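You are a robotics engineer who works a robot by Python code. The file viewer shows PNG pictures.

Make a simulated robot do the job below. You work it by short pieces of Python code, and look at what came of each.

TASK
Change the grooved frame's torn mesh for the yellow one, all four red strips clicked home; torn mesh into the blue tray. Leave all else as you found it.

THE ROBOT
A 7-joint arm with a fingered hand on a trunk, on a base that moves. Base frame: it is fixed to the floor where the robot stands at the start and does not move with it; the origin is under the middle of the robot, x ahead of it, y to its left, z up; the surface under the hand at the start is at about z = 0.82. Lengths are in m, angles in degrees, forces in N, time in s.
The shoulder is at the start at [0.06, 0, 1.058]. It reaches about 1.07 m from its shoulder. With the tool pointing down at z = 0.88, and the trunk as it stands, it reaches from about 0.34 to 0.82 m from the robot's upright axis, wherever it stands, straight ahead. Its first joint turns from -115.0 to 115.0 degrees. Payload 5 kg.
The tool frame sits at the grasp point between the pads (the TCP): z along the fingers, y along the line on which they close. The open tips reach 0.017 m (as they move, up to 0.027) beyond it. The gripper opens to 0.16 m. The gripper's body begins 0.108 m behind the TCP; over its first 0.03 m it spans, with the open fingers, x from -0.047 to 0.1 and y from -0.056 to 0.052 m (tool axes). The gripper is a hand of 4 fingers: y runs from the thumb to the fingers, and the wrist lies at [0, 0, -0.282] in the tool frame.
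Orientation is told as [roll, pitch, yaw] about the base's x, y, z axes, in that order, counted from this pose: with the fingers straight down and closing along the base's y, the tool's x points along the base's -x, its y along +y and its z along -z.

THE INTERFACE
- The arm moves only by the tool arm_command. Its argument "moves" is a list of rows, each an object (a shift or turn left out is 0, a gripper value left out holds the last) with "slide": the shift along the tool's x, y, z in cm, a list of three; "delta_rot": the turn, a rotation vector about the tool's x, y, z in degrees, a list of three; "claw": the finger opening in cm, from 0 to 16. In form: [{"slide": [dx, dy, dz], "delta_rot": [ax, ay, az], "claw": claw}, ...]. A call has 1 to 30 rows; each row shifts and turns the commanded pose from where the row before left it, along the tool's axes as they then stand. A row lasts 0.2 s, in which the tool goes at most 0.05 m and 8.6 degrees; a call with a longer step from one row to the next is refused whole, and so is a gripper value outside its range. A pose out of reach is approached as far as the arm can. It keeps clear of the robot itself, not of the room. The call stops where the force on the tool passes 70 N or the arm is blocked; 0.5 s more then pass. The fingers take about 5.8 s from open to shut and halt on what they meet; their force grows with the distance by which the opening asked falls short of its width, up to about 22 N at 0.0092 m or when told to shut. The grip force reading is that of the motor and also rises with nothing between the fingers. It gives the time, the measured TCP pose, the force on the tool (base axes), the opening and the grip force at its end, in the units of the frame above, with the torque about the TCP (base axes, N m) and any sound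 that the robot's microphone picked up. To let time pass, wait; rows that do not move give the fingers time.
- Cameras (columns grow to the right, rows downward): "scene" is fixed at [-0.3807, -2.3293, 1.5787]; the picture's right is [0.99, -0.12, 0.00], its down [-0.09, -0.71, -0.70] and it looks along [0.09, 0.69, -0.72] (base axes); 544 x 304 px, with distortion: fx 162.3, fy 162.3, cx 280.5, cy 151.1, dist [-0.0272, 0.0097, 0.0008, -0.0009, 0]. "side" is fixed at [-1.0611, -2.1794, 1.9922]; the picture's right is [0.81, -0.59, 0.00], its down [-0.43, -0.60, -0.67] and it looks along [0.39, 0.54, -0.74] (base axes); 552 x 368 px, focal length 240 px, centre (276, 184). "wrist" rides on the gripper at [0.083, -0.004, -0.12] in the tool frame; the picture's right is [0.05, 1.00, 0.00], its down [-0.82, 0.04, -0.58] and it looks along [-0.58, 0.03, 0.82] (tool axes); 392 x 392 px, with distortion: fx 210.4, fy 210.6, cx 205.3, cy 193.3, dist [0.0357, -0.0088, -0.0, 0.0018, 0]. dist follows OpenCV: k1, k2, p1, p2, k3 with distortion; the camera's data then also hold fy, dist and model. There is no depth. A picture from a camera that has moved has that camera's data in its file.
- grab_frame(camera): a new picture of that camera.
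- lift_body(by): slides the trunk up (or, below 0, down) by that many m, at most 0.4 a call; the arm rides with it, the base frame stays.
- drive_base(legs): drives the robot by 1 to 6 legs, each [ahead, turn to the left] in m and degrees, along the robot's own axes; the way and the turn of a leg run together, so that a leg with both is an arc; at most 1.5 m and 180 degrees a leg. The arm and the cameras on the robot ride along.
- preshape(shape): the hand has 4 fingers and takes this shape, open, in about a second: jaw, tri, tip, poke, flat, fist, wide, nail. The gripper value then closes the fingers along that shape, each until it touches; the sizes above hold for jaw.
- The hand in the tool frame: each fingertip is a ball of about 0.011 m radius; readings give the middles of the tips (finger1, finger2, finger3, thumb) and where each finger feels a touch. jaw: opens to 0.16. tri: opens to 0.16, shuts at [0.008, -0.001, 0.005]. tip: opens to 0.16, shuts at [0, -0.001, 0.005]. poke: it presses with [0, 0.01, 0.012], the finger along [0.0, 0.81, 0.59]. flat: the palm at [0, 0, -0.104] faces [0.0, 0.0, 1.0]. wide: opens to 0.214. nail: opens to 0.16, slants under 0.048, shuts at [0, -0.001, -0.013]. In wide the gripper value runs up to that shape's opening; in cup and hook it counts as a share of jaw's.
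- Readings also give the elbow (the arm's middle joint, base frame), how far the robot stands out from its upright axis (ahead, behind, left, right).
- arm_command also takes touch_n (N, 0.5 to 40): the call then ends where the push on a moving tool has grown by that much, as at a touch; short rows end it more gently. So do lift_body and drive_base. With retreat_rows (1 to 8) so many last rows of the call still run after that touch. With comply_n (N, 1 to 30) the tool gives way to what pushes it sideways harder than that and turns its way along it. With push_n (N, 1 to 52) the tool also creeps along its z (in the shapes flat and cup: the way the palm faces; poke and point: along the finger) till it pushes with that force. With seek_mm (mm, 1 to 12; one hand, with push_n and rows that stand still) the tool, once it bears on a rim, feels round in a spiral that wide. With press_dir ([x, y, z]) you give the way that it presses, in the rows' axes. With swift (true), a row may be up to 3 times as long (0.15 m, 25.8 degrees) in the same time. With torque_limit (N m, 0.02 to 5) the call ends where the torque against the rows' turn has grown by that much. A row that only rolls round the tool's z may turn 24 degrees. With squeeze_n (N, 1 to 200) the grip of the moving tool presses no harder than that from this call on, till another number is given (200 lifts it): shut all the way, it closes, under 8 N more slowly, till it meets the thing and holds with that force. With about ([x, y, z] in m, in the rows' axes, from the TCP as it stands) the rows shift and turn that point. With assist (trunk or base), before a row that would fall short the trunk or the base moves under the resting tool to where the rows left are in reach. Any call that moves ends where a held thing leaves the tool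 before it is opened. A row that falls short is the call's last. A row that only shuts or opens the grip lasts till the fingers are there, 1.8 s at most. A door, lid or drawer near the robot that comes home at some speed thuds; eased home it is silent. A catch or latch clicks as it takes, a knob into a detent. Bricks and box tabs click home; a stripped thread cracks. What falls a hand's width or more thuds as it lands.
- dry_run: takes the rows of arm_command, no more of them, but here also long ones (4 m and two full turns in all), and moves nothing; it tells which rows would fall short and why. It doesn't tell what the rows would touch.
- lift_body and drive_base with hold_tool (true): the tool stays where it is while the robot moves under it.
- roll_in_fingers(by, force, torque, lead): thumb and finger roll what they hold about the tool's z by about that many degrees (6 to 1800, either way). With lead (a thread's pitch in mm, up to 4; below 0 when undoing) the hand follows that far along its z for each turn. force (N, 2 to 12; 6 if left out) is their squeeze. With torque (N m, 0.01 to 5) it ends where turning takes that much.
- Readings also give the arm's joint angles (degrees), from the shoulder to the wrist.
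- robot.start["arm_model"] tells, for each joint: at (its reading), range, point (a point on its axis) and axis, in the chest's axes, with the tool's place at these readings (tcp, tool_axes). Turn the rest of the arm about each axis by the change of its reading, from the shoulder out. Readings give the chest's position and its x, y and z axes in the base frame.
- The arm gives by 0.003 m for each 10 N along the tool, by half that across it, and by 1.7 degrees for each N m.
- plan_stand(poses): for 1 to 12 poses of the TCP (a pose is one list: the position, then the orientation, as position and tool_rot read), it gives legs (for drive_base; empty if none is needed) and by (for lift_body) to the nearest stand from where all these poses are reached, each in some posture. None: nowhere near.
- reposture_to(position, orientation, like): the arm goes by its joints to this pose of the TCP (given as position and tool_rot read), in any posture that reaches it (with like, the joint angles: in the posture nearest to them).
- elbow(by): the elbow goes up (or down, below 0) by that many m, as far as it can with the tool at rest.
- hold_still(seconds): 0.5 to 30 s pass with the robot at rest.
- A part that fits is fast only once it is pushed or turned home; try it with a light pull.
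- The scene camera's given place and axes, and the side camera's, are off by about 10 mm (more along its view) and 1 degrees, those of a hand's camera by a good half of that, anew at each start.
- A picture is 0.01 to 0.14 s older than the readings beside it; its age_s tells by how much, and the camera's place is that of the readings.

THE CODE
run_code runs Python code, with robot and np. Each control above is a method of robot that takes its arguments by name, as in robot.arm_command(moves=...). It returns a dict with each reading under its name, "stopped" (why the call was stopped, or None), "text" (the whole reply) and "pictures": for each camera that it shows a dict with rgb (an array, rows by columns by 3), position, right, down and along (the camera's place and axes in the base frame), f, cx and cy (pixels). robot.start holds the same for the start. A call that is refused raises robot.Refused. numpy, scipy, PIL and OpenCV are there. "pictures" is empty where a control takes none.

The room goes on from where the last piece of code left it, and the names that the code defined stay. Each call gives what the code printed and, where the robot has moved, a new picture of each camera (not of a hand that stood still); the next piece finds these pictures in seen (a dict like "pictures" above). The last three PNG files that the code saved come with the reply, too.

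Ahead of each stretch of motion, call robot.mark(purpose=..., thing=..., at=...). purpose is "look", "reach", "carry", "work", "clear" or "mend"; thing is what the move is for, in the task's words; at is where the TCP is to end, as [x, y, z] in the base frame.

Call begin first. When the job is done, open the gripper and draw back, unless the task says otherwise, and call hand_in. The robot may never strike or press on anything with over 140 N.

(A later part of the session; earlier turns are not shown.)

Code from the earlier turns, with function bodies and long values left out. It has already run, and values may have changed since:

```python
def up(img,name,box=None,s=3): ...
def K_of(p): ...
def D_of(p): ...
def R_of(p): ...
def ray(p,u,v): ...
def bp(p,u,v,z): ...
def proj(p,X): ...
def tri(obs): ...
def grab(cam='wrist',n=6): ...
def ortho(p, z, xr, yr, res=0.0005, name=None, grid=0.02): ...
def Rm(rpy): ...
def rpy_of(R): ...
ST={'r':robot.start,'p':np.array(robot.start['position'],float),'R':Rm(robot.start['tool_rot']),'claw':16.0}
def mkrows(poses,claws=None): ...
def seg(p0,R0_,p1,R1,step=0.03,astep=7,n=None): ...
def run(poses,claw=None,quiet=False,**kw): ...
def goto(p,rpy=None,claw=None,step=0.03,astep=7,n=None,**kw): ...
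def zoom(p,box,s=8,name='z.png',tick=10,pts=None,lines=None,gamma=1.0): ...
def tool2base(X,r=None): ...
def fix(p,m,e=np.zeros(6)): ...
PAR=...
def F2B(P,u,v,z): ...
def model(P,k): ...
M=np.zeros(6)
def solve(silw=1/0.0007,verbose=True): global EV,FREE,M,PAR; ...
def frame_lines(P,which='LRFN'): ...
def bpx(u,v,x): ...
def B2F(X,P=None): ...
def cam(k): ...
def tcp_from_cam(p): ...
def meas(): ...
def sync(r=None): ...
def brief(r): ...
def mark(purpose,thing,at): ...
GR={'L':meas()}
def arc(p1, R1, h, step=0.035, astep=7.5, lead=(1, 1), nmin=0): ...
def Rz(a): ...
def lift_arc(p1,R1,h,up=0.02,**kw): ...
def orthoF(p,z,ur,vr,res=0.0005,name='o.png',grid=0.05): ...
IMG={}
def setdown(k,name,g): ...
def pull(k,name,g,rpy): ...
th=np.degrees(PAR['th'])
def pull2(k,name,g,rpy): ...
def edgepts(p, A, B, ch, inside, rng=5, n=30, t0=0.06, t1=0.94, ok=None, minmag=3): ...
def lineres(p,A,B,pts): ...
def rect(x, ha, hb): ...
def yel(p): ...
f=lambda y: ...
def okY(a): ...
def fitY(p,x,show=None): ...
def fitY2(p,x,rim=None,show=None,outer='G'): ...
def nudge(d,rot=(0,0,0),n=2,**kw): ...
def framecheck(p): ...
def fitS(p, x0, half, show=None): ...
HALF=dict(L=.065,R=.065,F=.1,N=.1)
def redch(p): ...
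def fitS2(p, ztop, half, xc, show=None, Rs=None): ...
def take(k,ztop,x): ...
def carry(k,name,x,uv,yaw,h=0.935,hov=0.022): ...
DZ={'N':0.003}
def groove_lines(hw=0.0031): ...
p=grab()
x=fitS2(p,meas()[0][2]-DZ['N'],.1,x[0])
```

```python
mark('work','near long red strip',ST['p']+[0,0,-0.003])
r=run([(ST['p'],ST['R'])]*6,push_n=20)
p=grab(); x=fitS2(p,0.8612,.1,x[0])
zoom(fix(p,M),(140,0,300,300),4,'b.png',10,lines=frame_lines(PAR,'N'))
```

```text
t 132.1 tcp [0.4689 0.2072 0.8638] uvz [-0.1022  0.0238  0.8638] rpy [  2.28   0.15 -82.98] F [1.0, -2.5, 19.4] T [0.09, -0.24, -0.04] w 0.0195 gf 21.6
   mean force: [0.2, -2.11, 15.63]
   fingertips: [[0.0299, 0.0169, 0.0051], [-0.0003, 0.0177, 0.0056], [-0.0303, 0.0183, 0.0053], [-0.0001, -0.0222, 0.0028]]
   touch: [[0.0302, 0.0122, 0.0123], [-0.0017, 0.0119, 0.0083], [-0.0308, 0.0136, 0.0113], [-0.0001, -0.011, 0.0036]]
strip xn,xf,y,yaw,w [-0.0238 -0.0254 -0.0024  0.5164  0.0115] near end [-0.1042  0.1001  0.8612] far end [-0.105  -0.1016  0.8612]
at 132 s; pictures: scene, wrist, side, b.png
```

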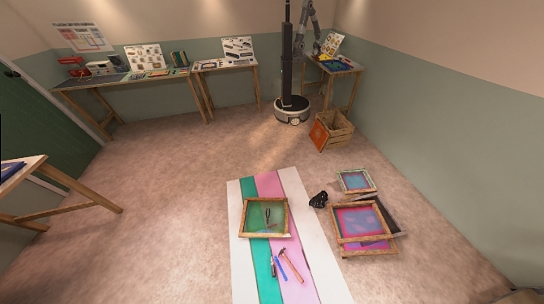

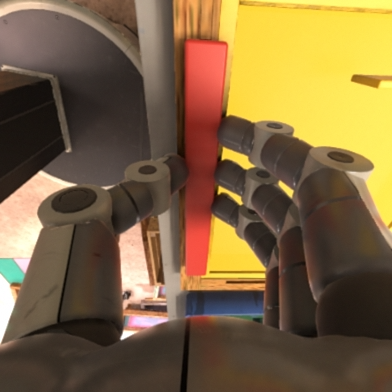

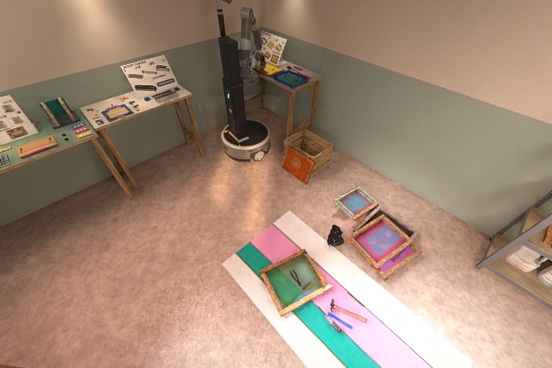

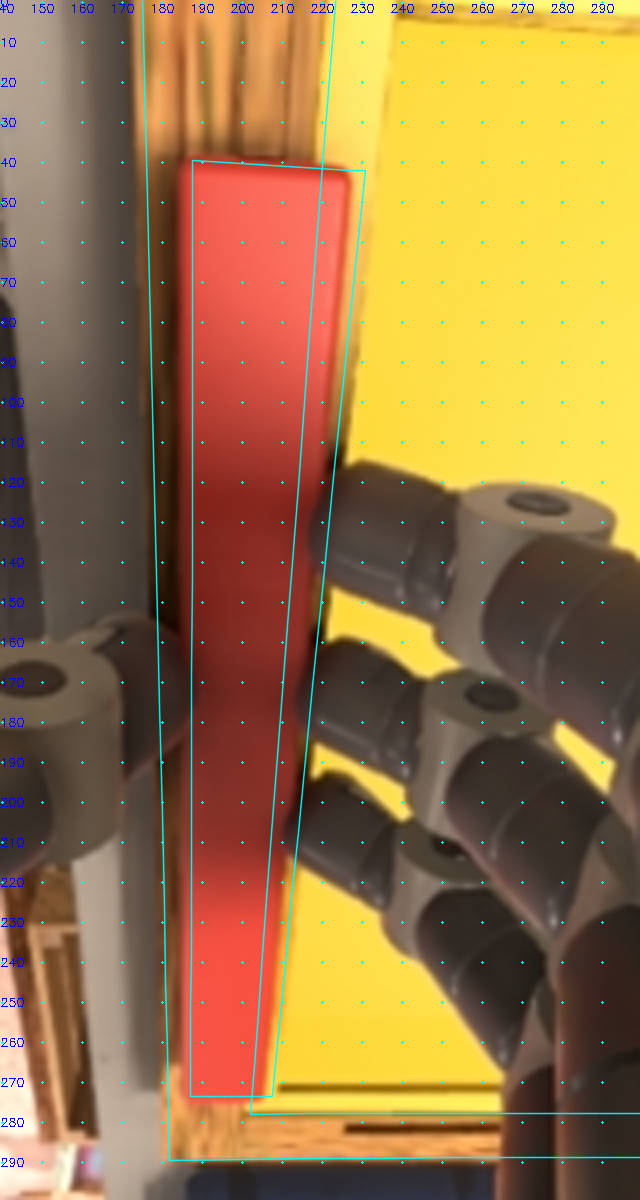

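```python
g=F2B(PAR,-PAR['a']-0.0005-0.0125,0,0.881); mark('work','near long red strip',g)
p0=ST['p'].copy()
r=run([(p0+[0,0,h],ST['R']) for h in(0.004,0.006,0.008,0.017,0.027)],claw=3.0); sync()
r=goto(g+[0,0,0.008],[0,0,th-90],n=4,claw=0.3)
p=grab(); x=fitS2(p,0.863,.1,0)
zoom(fix(p,M),(140,0,300,300),4,'b.png',10,lines=frame_lines(PAR,'N'))
```

```text
t 133.6 tcp [0.4703 0.2073 0.8845] uvz [-0.1008  0.0237  0.8845] rpy [  1.61  -0.05 -82.37] F [0.0, 0.1, -0.8] T [-0.02, 0.02, 0.01] w 0.0306 gf 0.0
   fingertips: [[0.0298, 0.0258, 0.0061], [-0.0005, 0.0251, 0.0062], [-0.0305, 0.0248, 0.0062], [-0.0001, -0.0267, 0.004]]
t 134.8 tcp [0.4559 0.1811 0.8897] uvz [-0.1186 -0.0003  0.8897] rpy [ -0.01  -0.02 -82.31] F [0.8, 0.0, -0.5] T [0.01, 0.03, -0.03] w 0.0025 gf 0.1
   fingertips: [[0.0301, 0.012, 0.0064], [-0.0002, 0.0128, 0.0067], [-0.0302, 0.0133, 0.0069], [0.0, -0.0142, 0.0042]]
strip xn,xf,y,yaw,w [-0.0131  0.001   0.0006  0.2311  0.0041] near end [-0.1182  0.0865  0.863 ] far end [-0.1177 -0.0993  0.863 ]
at 135 s; pictures: scene, wrist, side, b.png
```

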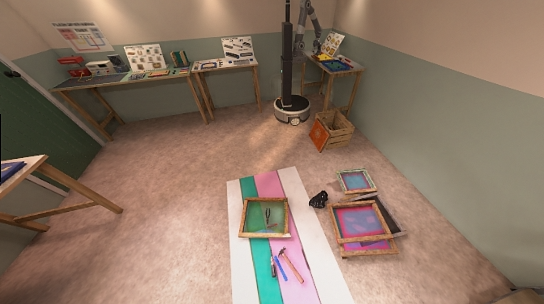

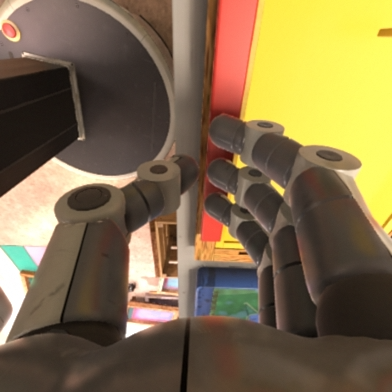

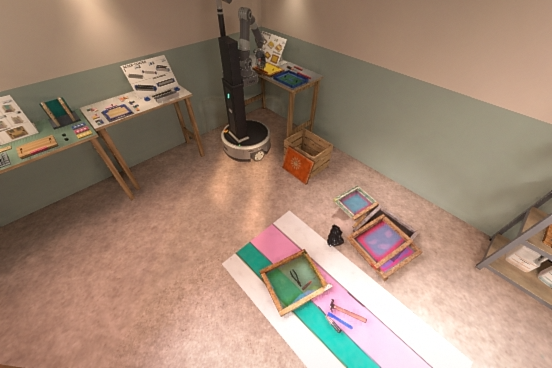

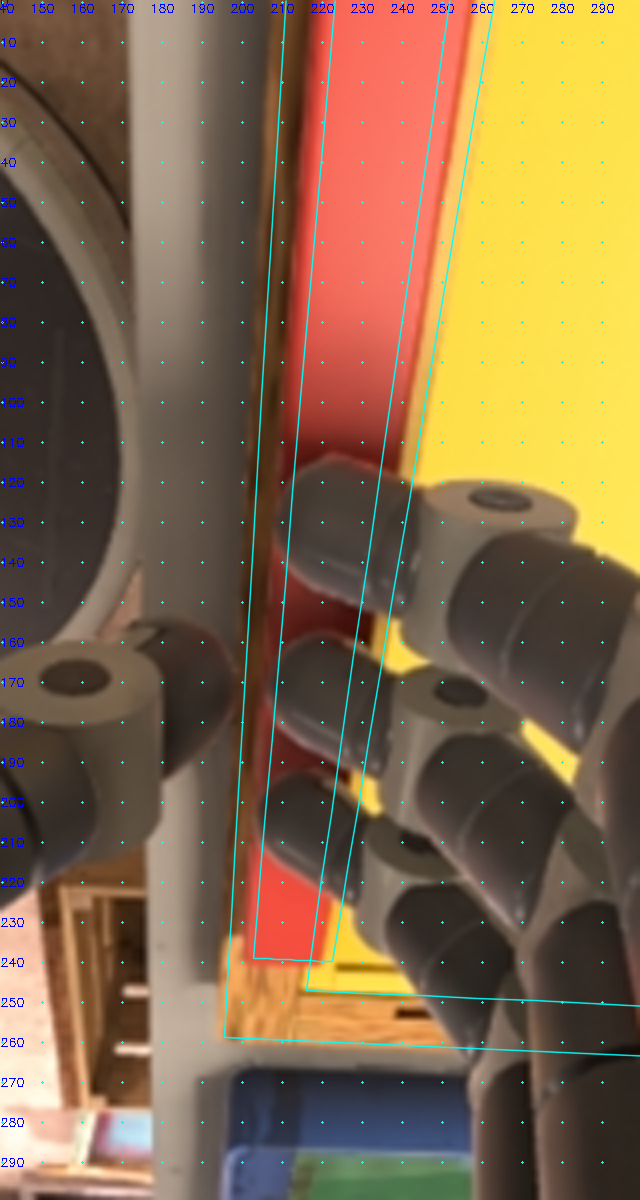

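```python
r=nudge([0,0,-0.008],n=2)
r=run([(ST['p'],ST['R'])]*7,push_n=25)
p=grab()
zoom(fix(p,M),(140,0,300,300),4,'b.png',10,lines=frame_lines(PAR,'N'))
```

```text
t 135.7 tcp [0.4594 0.1834 0.882 ] uvz [-0.1148  0.0015  0.882 ] rpy [  0.08  -0.11 -82.29] F [0.4, -0.7, 0.2] T [0.04, -0.04, -0.01] w 0.0 gf 3.0
   fingertips: [[0.0297, 0.005, 0.0063], [0.0004, 0.0102, 0.0063], [-0.0302, 0.0053, 0.0058], [-0.0009, -0.0103, 0.0034]]
t 137.4 tcp [0.4611 0.1828 0.8777] uvz [-0.1132  0.0007  0.8777] rpy [  0.71  -0.   -82.32] F [3.2, -0.3, 24.3] T [-0.02, -0.12, 0.0] w 0.0 gf 3.4
   mean force: [2.03, -0.71, 18.72]
   fingertips: [[0.0299, 0.0038, 0.0046], [0.0001, 0.0078, 0.0056], [-0.0302, 0.0053, 0.0057], [-0.0001, -0.0122, 0.0042]]
   touch: [[0.0298, 0.001, 0.0162], [-0.0003, 0.0048, 0.0142], [-0.0305, 0.0017, 0.0166], -]
   heard: snap
at 137 s; pictures: scene, wrist, side, b.png
```

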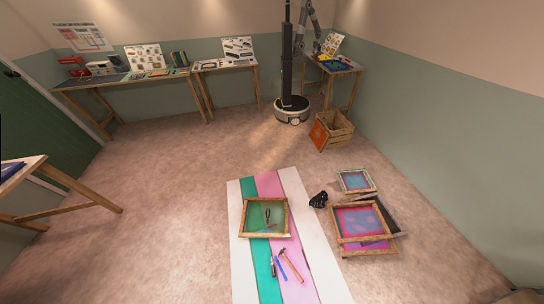

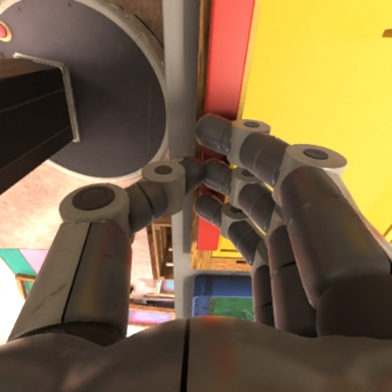

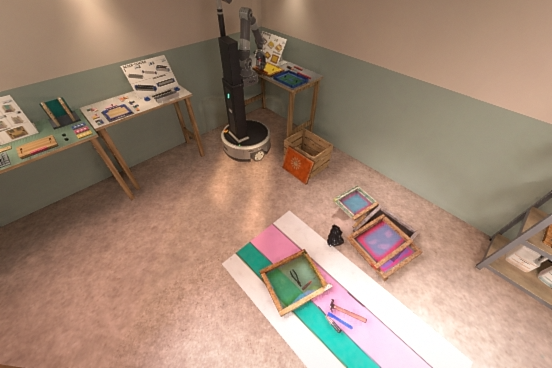

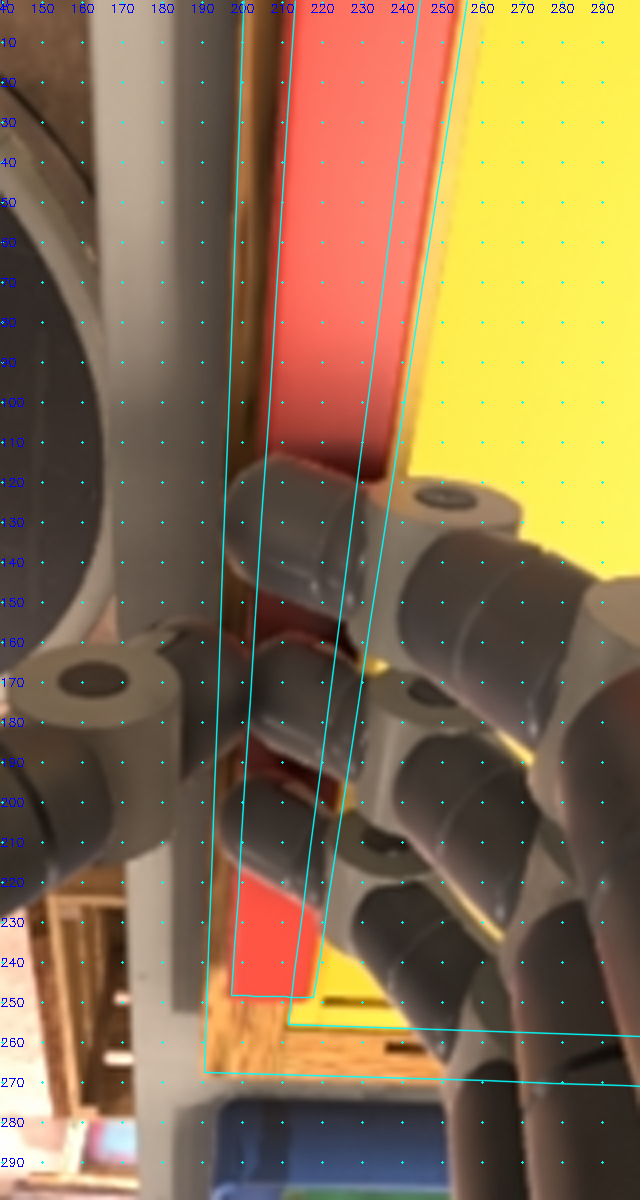

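```python
def tug(name,uv,rpy):
    g=F2B(PAR,uv[0],uv[1],0.866); mark('work',name,g)
    p0=ST['p'].copy()
    r=run([(p0+[0,0,0.006],ST['R']),(p0+[0,0,0.012],ST['R'])],quiet=True); sync()
    r=goto(g+[0,0,0.016],rpy,n=4,claw=3.2,quiet=True); sync()
    r=goto(g,rpy,n=3)
    r=run([(ST['p'],ST['R'])],claw=1.0,squeeze_n=3)
    r=nudge([0,0,0.005],n=5,touch_n=3)
    return r
r=tug('near long red strip',(-PAR['a']-0.0003,0),[2,0,th-90])
zoom(fix(grab(),M),(140,0,300,300),4,'b.png',10,lines=frame_lines(PAR,'N'))
```

```text
t 140.5 tcp [0.4728 0.183  0.8654] uvz [-0.1016 -0.0007  0.8654] rpy [  1.86   0.01 -82.27] F [0.4, 0.3, 1.1] T [-0.03, -0.02, 0.05] w 0.0334 gf 0.1
   fingertips: [[0.0303, 0.0261, 0.006], [-0.0002, 0.0273, 0.0056], [-0.0306, 0.0262, 0.0061], [0.0004, -0.0297, 0.004]]
   touch: [-, [-0.0005, 0.0247, 0.019], -, -]
t 141.5 tcp [0.4726 0.1824 0.8644] uvz [-0.1018 -0.0012  0.8644] rpy [  2.     0.13 -81.77] F [0.6, -0.2, -0.6] T [0.01, 0.01, -0.03] w 0.021 gf 2.7
   mean force: [-0.1, -0.05, 0.64]
   fingertips: [[0.0301, 0.0194, 0.0057], [0.0001, 0.0192, 0.006], [-0.0301, 0.0199, 0.0056], [-0.0001, -0.0235, 0.0036]]
   touch: [[0.0302, 0.0108, 0.0056], [-0.0006, 0.0096, 0.0056], [-0.0305, 0.0095, 0.0059], [0.0, -0.0125, 0.0052]]
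t 142.9 tcp [0.4725 0.1838 0.8709] uvz [-0.1017  0.0001  0.8709] rpy [  1.91   0.06 -81.75] F [0.3, 0.6, -0.4] T [-0.04, -0.03, 0.0] w 0.0192 gf 3.1
   fingertips: [[0.0297, 0.0192, 0.0057], [-0.0007, 0.019, 0.0058], [-0.0302, 0.0181, 0.0062], [-0.0001, -0.022, 0.0032]]
   touch: [[0.0302, 0.0108, 0.0111], -, -, [-0.0006, -0.0124, 0.0111]]
at 143 s; pictures: scene, wrist, side, b.png
```

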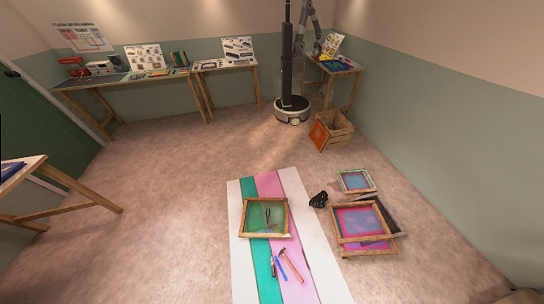

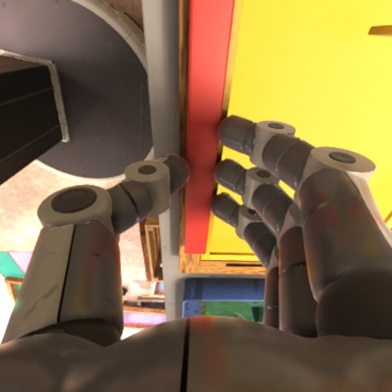

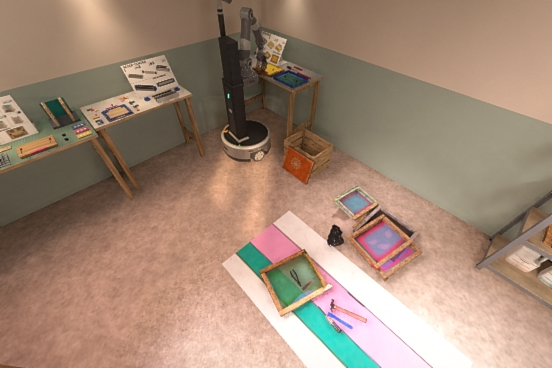

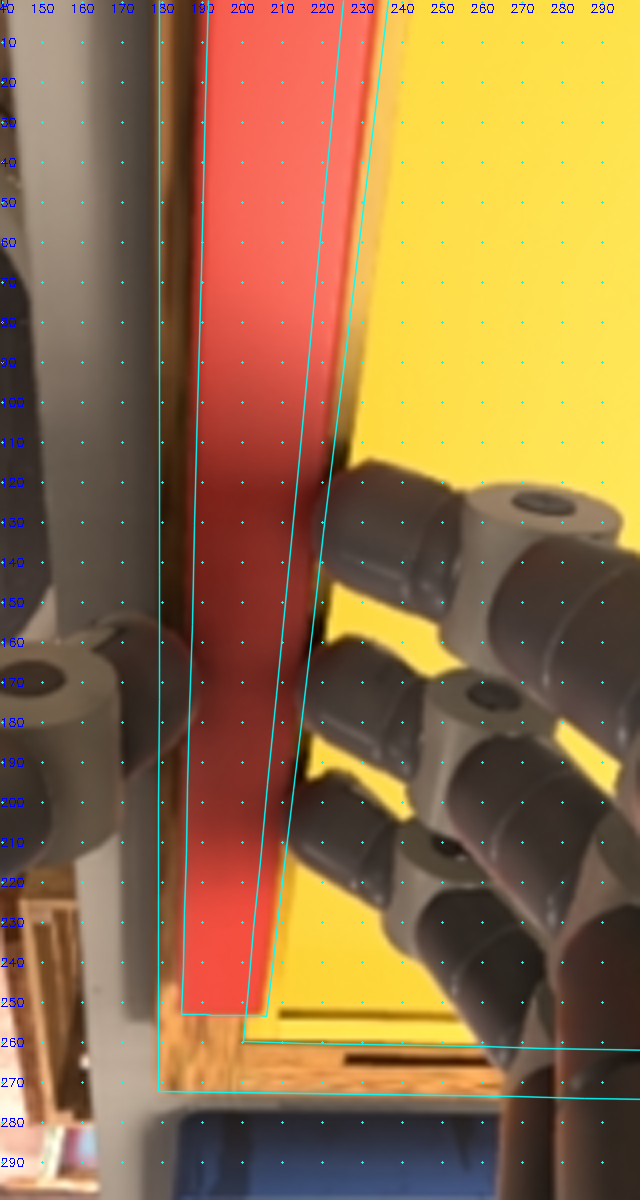

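```python
def approach(name,g,rpy,h=0.93,**kw):
    mark('reach',name,g); sync(); R=Rm(rpy)
    path=lift_arc(g+[0,0,0.04],R,h,up=0.02,**kw)+[(g+[0,0,0.029],R),(g+[0,0,0.024],R)]
    return run(path,claw=3.4,squeeze_n=200)
r=approach('far long red strip',F2B(PAR,0.193,-0.359,0.8455),[-0.5,0,th-90])
x=fitS2(grab(),0.8408,.1,-.025,'a.png')
```

```text
t 147.0 tcp [ 0.8099 -0.1359  0.87  ] uvz [ 0.1894 -0.3622  0.87  ] rpy [ -0.23  -0.42 -82.28] F [-0.4, -0.4, 0.9] T [-0.01, -0.01, 0.02] w 0.0338 gf 0.1
   fingertips: [[0.0301, 0.0287, 0.006], [-0.0005, 0.0267, 0.0061], [-0.0294, 0.0281, 0.0061], [0.0004, -0.0303, 0.0041]]
strip xn,xf,y,yaw,w [-0.0212 -0.0201  0.0032 -0.1219  0.0113] near end [ 0.1928 -0.2834  0.8408] far end [ 0.1922 -0.4823  0.8408]
at 147 s; pictures: scene, wrist, side, a.png
```

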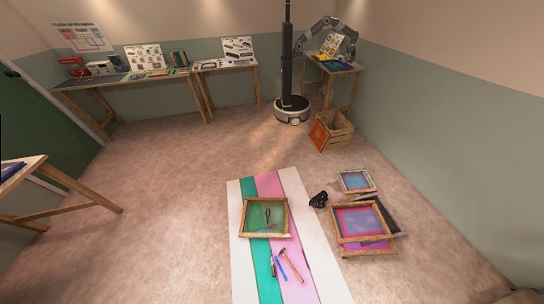

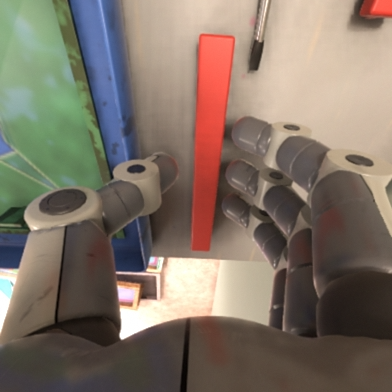

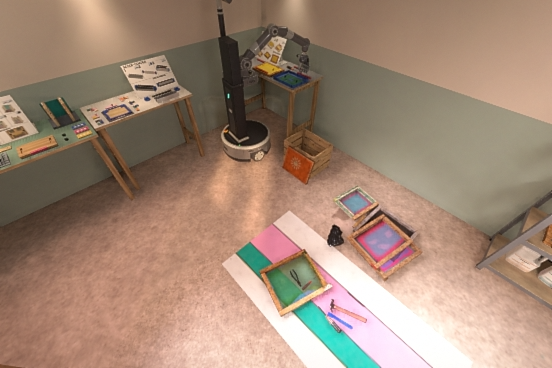

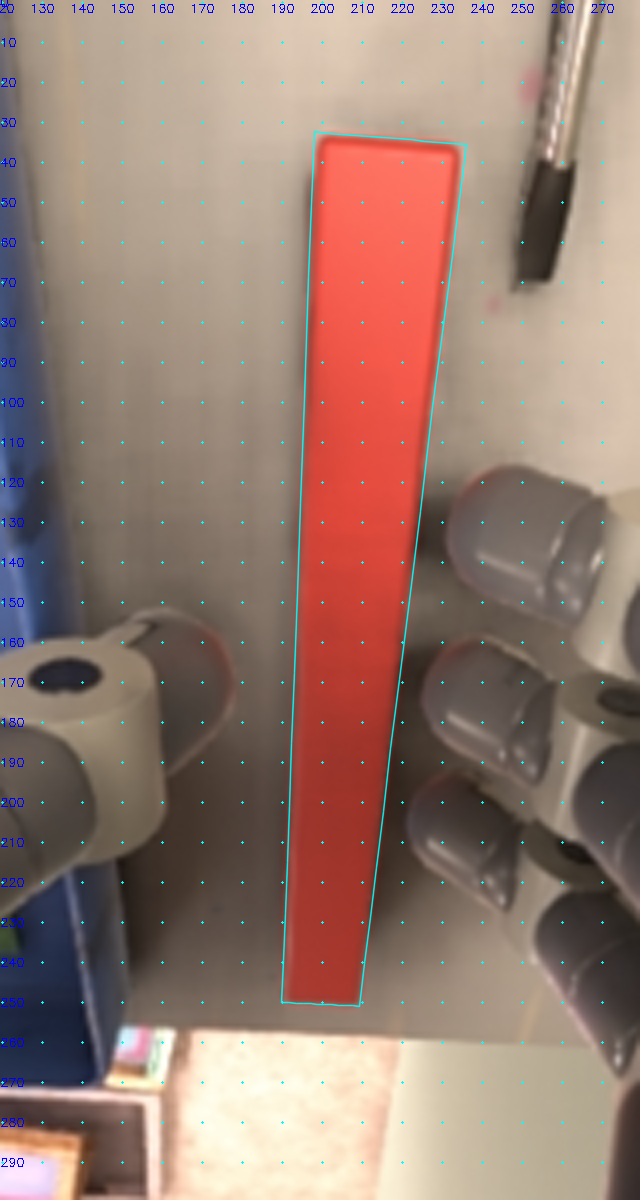

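```python
def hgt(p,x,half,ztop):
    # height of the TCP over the strip top, from the apparent length
    tp,_=tcp_from_cam(p); H=fix(p,M)['position'][2]-ztop
    return tp[2]-ztop+H*((2*half+0.0012)/(2*half+x[0]-x[1])-1)
def take(k,ztop,x,dz0,gain=0.75):
    r=nudge([(x[2]+0.001)*gain,0,dz0],(0,0,0),n=5,claw=3.0)
    p=grab(); x=fitS2(p,ztop,HALF[k],x[0]); h=(hgt(p,x,HALF[k],ztop)+meas()[0][2]-ztop)/2; print('h',h,hgt(p,x,HALF[k],ztop))
    d=[(x[2]+0.001)*.8 if abs(x[2]+0.001)>0.001 else 0,0,(0.0045-h)*.8 if h>0.0055 else 0]
    if any(d): r=nudge(d,n=1); x=fitS2(grab(),ztop,HALF[k],x[0])
    r=run([(ST['p'],ST['R'])],claw=0.8)
    p=IMG[k+'take']=grab(); GR[k+'take']=meas(); x=fitS2(p,ztop,HALF[k],x[0],'a.png')
    DZ[k]=(hgt(p,x,HALF[k],ztop)+meas()[0][2]-ztop)/2; print('DZ',DZ[k],hgt(p,x,HALF[k],ztop))
    return x
x=take('F',0.8405,x,-0.0255)
```

```text
t 148.3 tcp [ 0.8154 -0.1348  0.8451] uvz [ 0.195  -0.3618  0.8451] rpy [ -0.36  -0.45 -82.21] F [1.4, 1.0, -0.3] T [0.03, 0.0, 0.0] w 0.0312 gf 0.0
   fingertips: [[0.0305, 0.026, 0.0065], [0.0, 0.0256, 0.0057], [-0.0305, 0.0244, 0.006], [-0.0001, -0.0284, 0.0042]]
strip xn,xf,y,yaw,w [-0.0222 -0.0222 -0.0016 -0.2988  0.0113] near end [ 0.1938 -0.284   0.8405] far end [ 0.1929 -0.484   0.8405]
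h 0.005010051323637854 0.005381338187630988
t 149.6 tcp [ 0.8153 -0.1348  0.8451] uvz [ 0.1949 -0.3618  0.8451] rpy [ -0.34  -0.46 -82.21] F [-0.1, 0.2, -0.1] T [-0.01, -0.01, -0.03] w 0.0205 gf 21.9
   mean force: [0.28, 0.08, 0.03]
   fingertips: [[0.0307, 0.0197, 0.0058], [0.0008, 0.0204, 0.0062], [-0.03, 0.0193, 0.005], [-0.0009, -0.0195, 0.0032]]
   touch: [[0.0302, 0.0125, 0.0067], [0.0002, 0.0106, 0.0057], [-0.03, 0.0109, 0.0055], [0.0006, -0.0096, 0.0047]]
strip xn,xf,y,yaw,w [-0.0221 -0.0224 -0.0006 -0.6451  0.0112] near end [ 0.1951 -0.2839  0.8405] far end [ 0.193  -0.4841  0.8405]
DZ 0.004969953188491361 0.005290291807779022
at 150 s; pictures: scene, wrist, side, a.png
```

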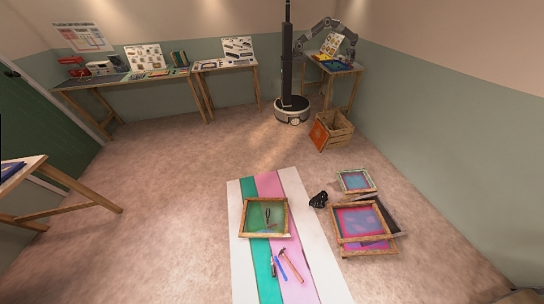

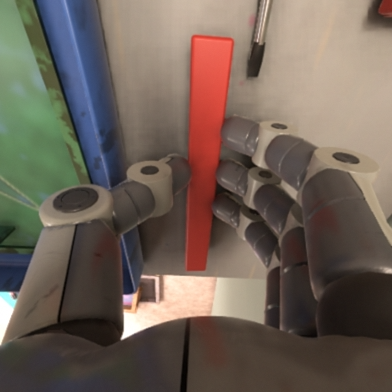

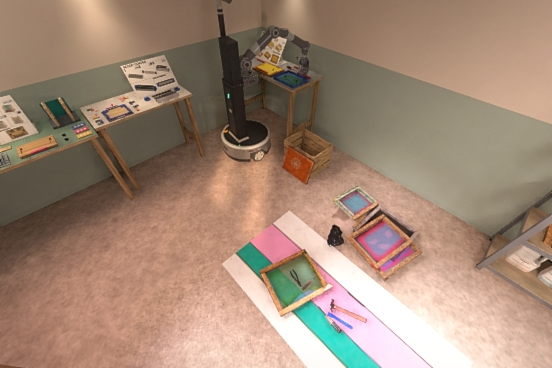

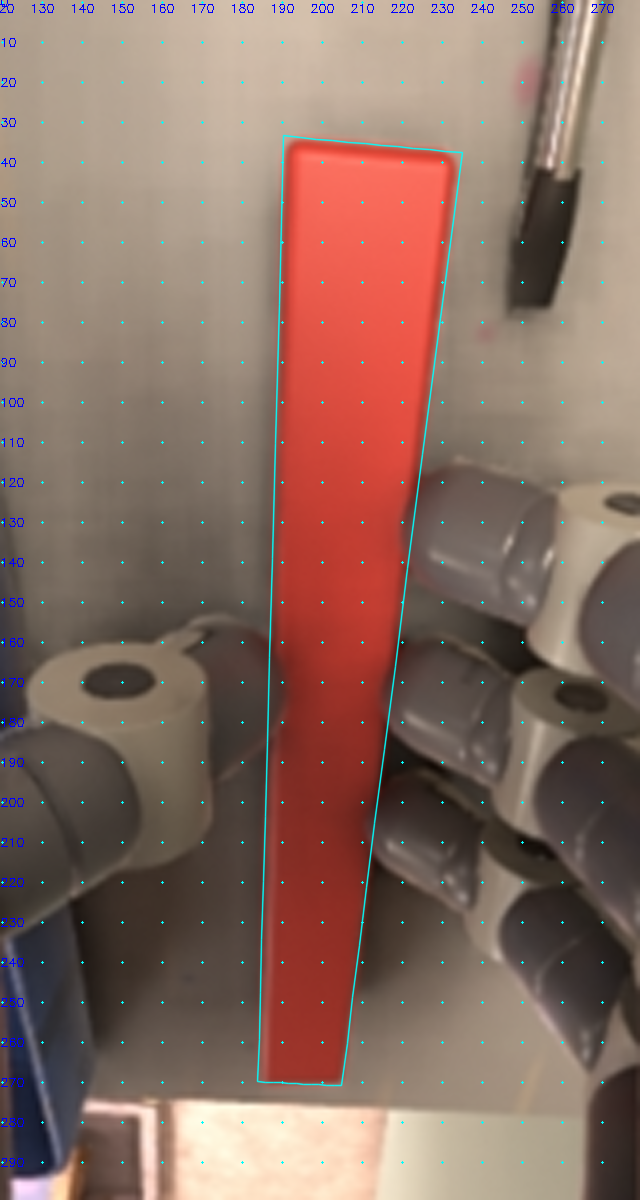

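```python
g=carry('F','far long red strip',x,(PAR['a']-0.0007,0),th-90,h=0.92,hov=0.014)
def look(k,x):
    p=grab(); x=fitS2(p,meas()[0][2]-DZ[k],HALF[k],x[0])
    zoom(fix(p,M),(110,0,270,300),4,'a.png',10,lines=frame_lines(PAR,'')+groove_lines())
    y0=0 if k in'FN' else 60
    zoom(fix(p,M),(160,y0,260,y0+70),10,'b.png',10,lines=groove_lines(),gamma=.8)
    zoom(fix(p,M),(130,235,230,295),10,'c.png',10,pts=[a for a,b in frame_lines(PAR,'')+groove_lines()])
    return x
x=look('F',x)
```

```text
t 153.5 tcp [0.6731 0.2341 0.8821] uvz [0.1038 0.0229 0.8821] rpy [ -0.35   0.11 -81.84] F [-0.9, 0.3, -1.2] T [0.0, -0.01, 0.0] w 0.0203 gf 22.1
   fingertips: [[0.0307, 0.0197, 0.0058], [0.0008, 0.0204, 0.0062], [-0.03, 0.0193, 0.005], [-0.0009, -0.0195, 0.0032]]
   touch: [[0.0298, 0.0125, 0.0062], [-0.0002, 0.0105, 0.0059], [-0.0291, 0.0101, 0.0063], [0.0, -0.0093, 0.0047]]
strip xn,xf,y,yaw,w [-0.0221 -0.0208 -0.0004 -0.5246  0.011 ] near end [0.1035 0.1008 0.8772] far end [ 0.1031 -0.0979  0.8772]
at 153 s; pictures: scene, wrist, side, a.png, b.png, c.png
```

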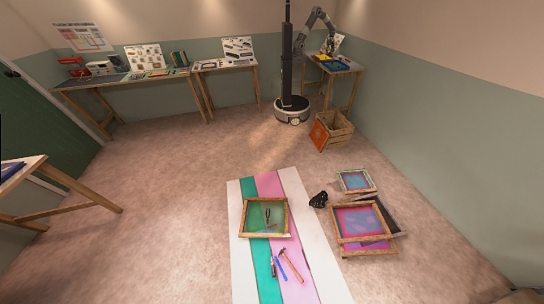

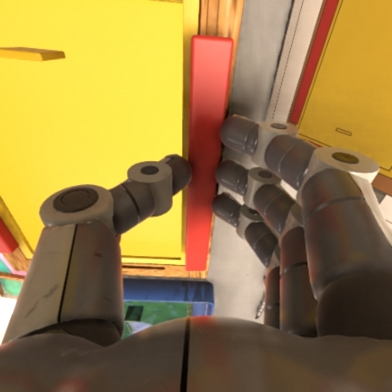

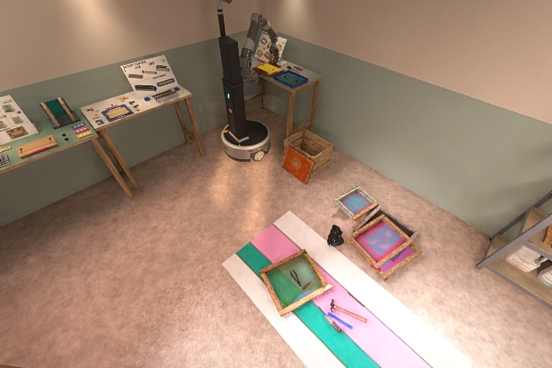

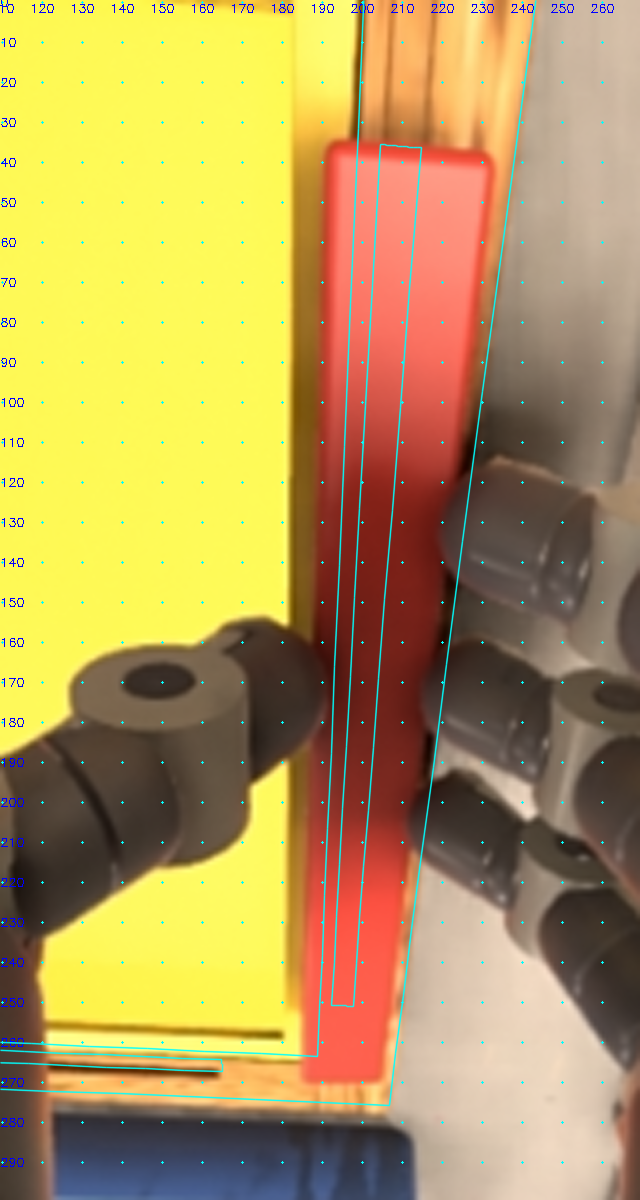

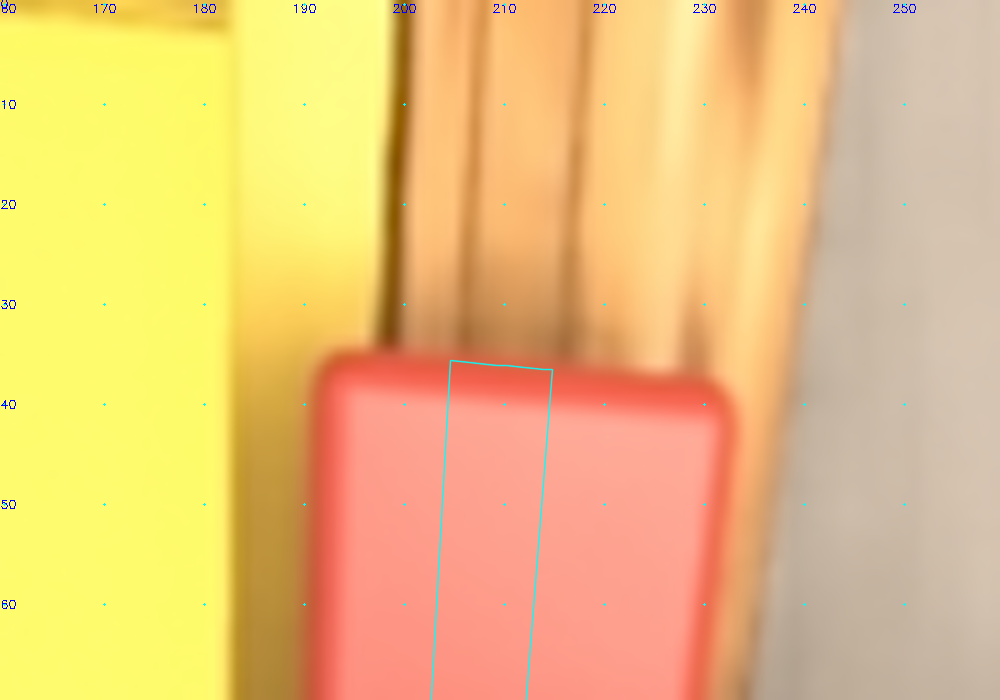

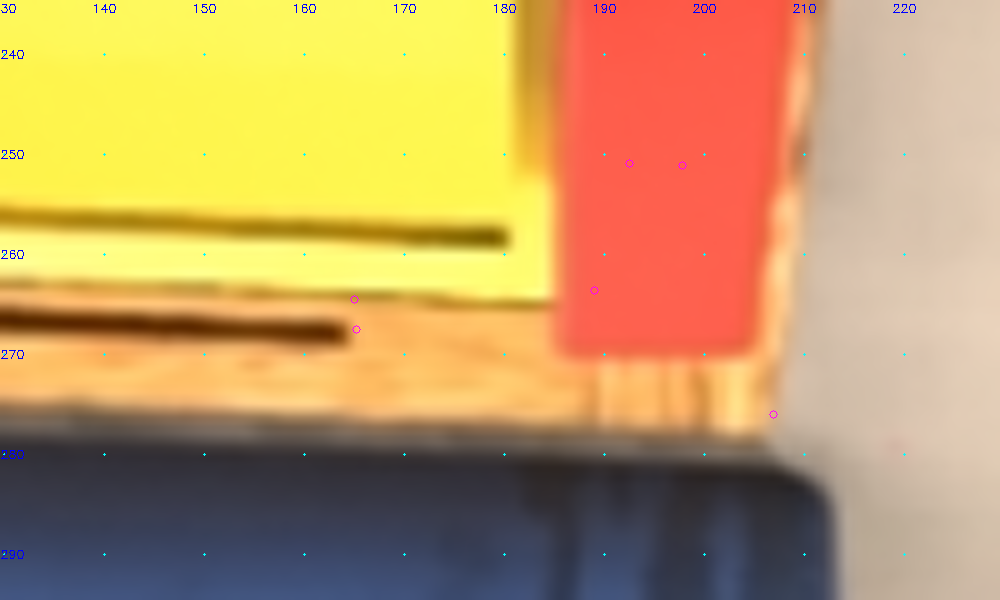

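```python
r=nudge([-0.0007,-0.0015,-0.003],(0,0,-0.3),n=2)
r=nudge([0,0,-0.012],n=7,touch_n=3)
x=look('F',x)
```

```text
t 154.3 tcp [0.6725 0.233  0.8793] uvz [0.103  0.0219 0.8793] rpy [ -0.38  -0.35 -82.13] F [-0.4, 0.8, -0.4] T [-0.02, 0.02, -0.01] w 0.0203 gf 21.8
   fingertips: [[0.0307, 0.0197, 0.0058], [0.0008, 0.0204, 0.0062], [-0.03, 0.0193, 0.005], [-0.0009, -0.0195, 0.0032]]
   touch: [[0.0299, 0.0124, 0.0061], [-0.001, 0.0113, 0.0062], [-0.0302, 0.0104, 0.0074], [0.0, -0.01, 0.005]]
t 156.1 tcp [0.6724 0.2328 0.8733] uvz [0.1029 0.0218 0.8733] rpy [ -0.34  -0.3  -82.24] F [0.2, 0.6, 0.6] T [0.0, 0.01, 0.0] w 0.0202 gf 22.4
   fingertips: [[0.0307, 0.0197, 0.0058], [0.0008, 0.0204, 0.0062], [-0.03, 0.0193, 0.005], [-0.0009, -0.0195, 0.0032]]
   touch: [[0.0306, 0.012, 0.006], [-0.001, 0.0113, 0.0055], [-0.0302, 0.0102, 0.006], [-0.0006, -0.0111, 0.0044]]
   stopped in row 6: the force on the tool changed by as much as was asked; the commanded pose now lies on the row's line, as far along as the tool got
strip xn,xf,y,yaw,w [-0.0221 -0.0233 -0.0005 -0.4802  0.0111] near end [0.1031 0.0997 0.8683] far end [ 0.1014 -0.1015  0.8683]
at 156 s; pictures: scene, wrist, side, a.png, b.png, c.png
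```

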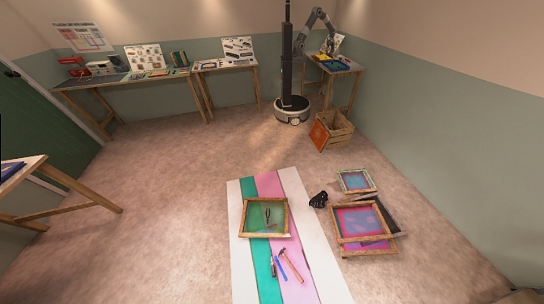

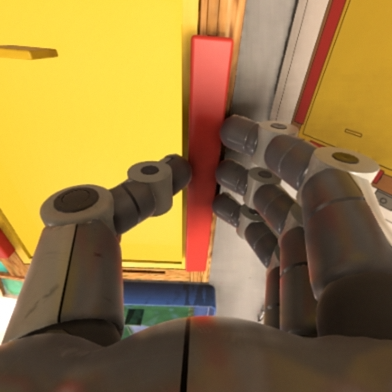

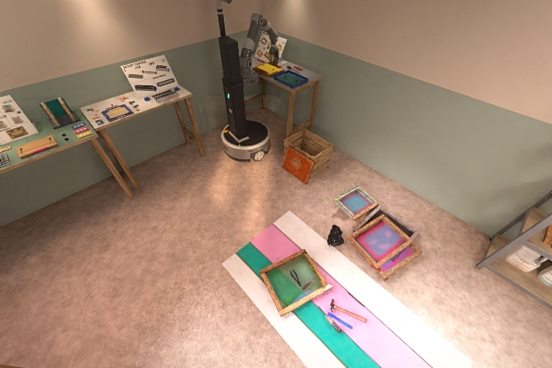

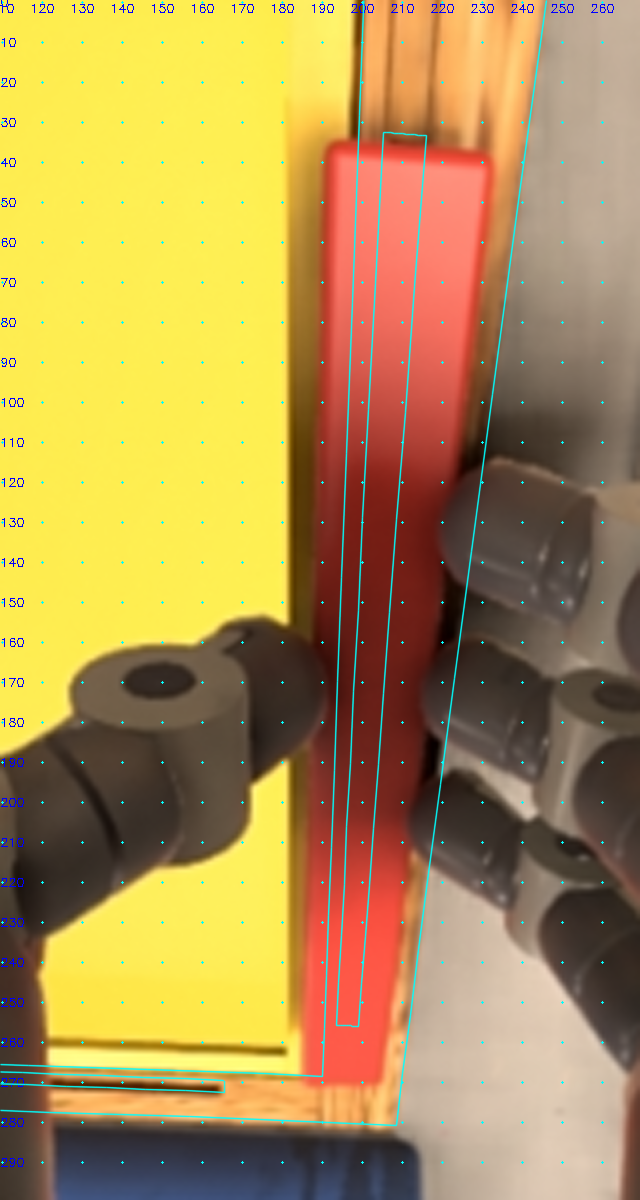

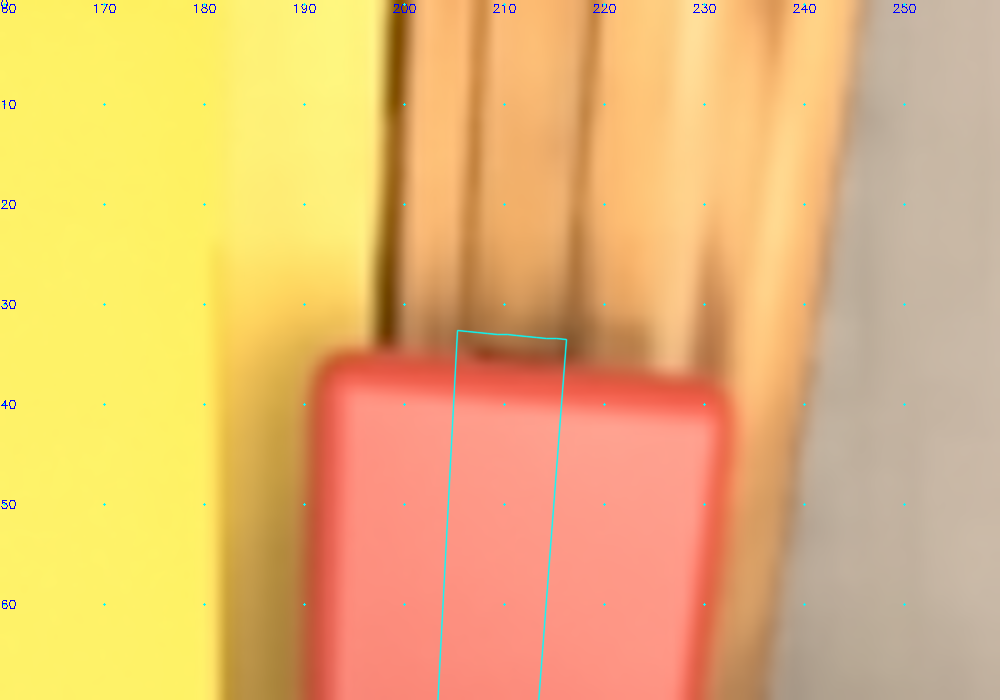

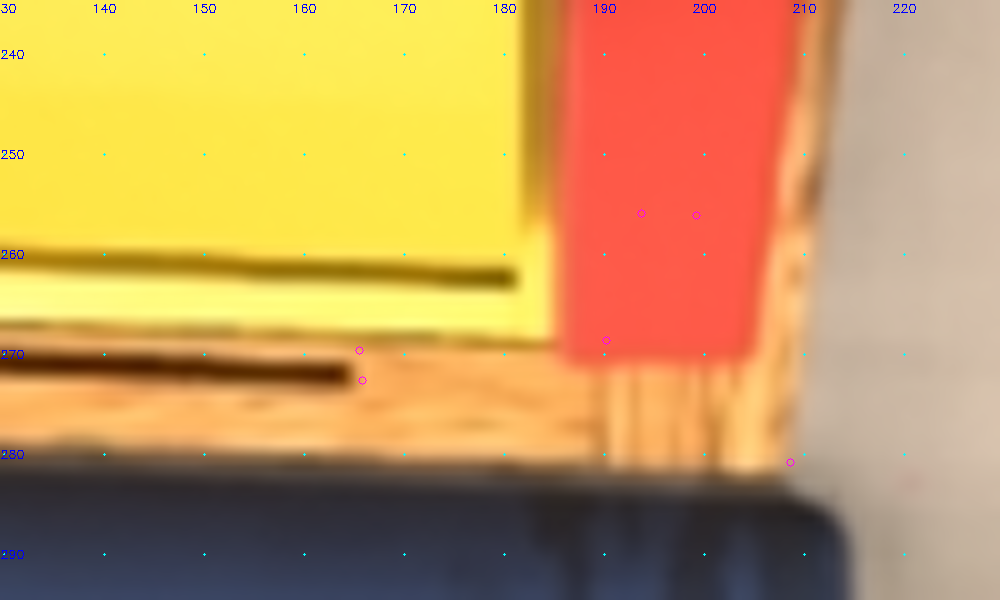

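```python
mark('work','far long red strip',ST['p']+[0,0,-0.008])
r=run([(ST['p'],ST['R'])]*3,push_n=20,seek_mm=2.5)
x=look('F',x)
```

```text
t 159.3 tcp [0.6734 0.2322 0.8665] uvz [0.1038 0.0209 0.8665] rpy [ -0.88   0.06 -82.05] F [-3.1, 0.4, 5.1] T [-0.04, 0.01, -0.01] w 0.0198 gf 22.5
   mean force: [0.09, 0.03, 6.39]
   fingertips: [[0.0295, 0.0185, 0.0045], [-0.0004, 0.0186, 0.0058], [-0.0296, 0.0185, 0.0055], [0.001, -0.0221, 0.0045]]
   touch: [[0.0302, 0.0106, 0.0043], [0.0016, 0.0121, 0.0088], [-0.0292, 0.0107, 0.0055], [0.0005, -0.0118, 0.0057]]
   the tool went since the first touch: [0.0011, -0.0003, -0.0072]
   heard: snap
   stopped in row 3: it sank and bears again, or is held from two sides; the commanded pose is now the measured one
strip xn,xf,y,yaw,w [-0.022  -0.0229 -0.0014 -0.4787  0.011 ] near end [0.1028 0.0989 0.8615] far end [ 0.1019 -0.102   0.8615]
at 159 s; pictures: scene, wrist, side, a.png, b.png, c.png
```

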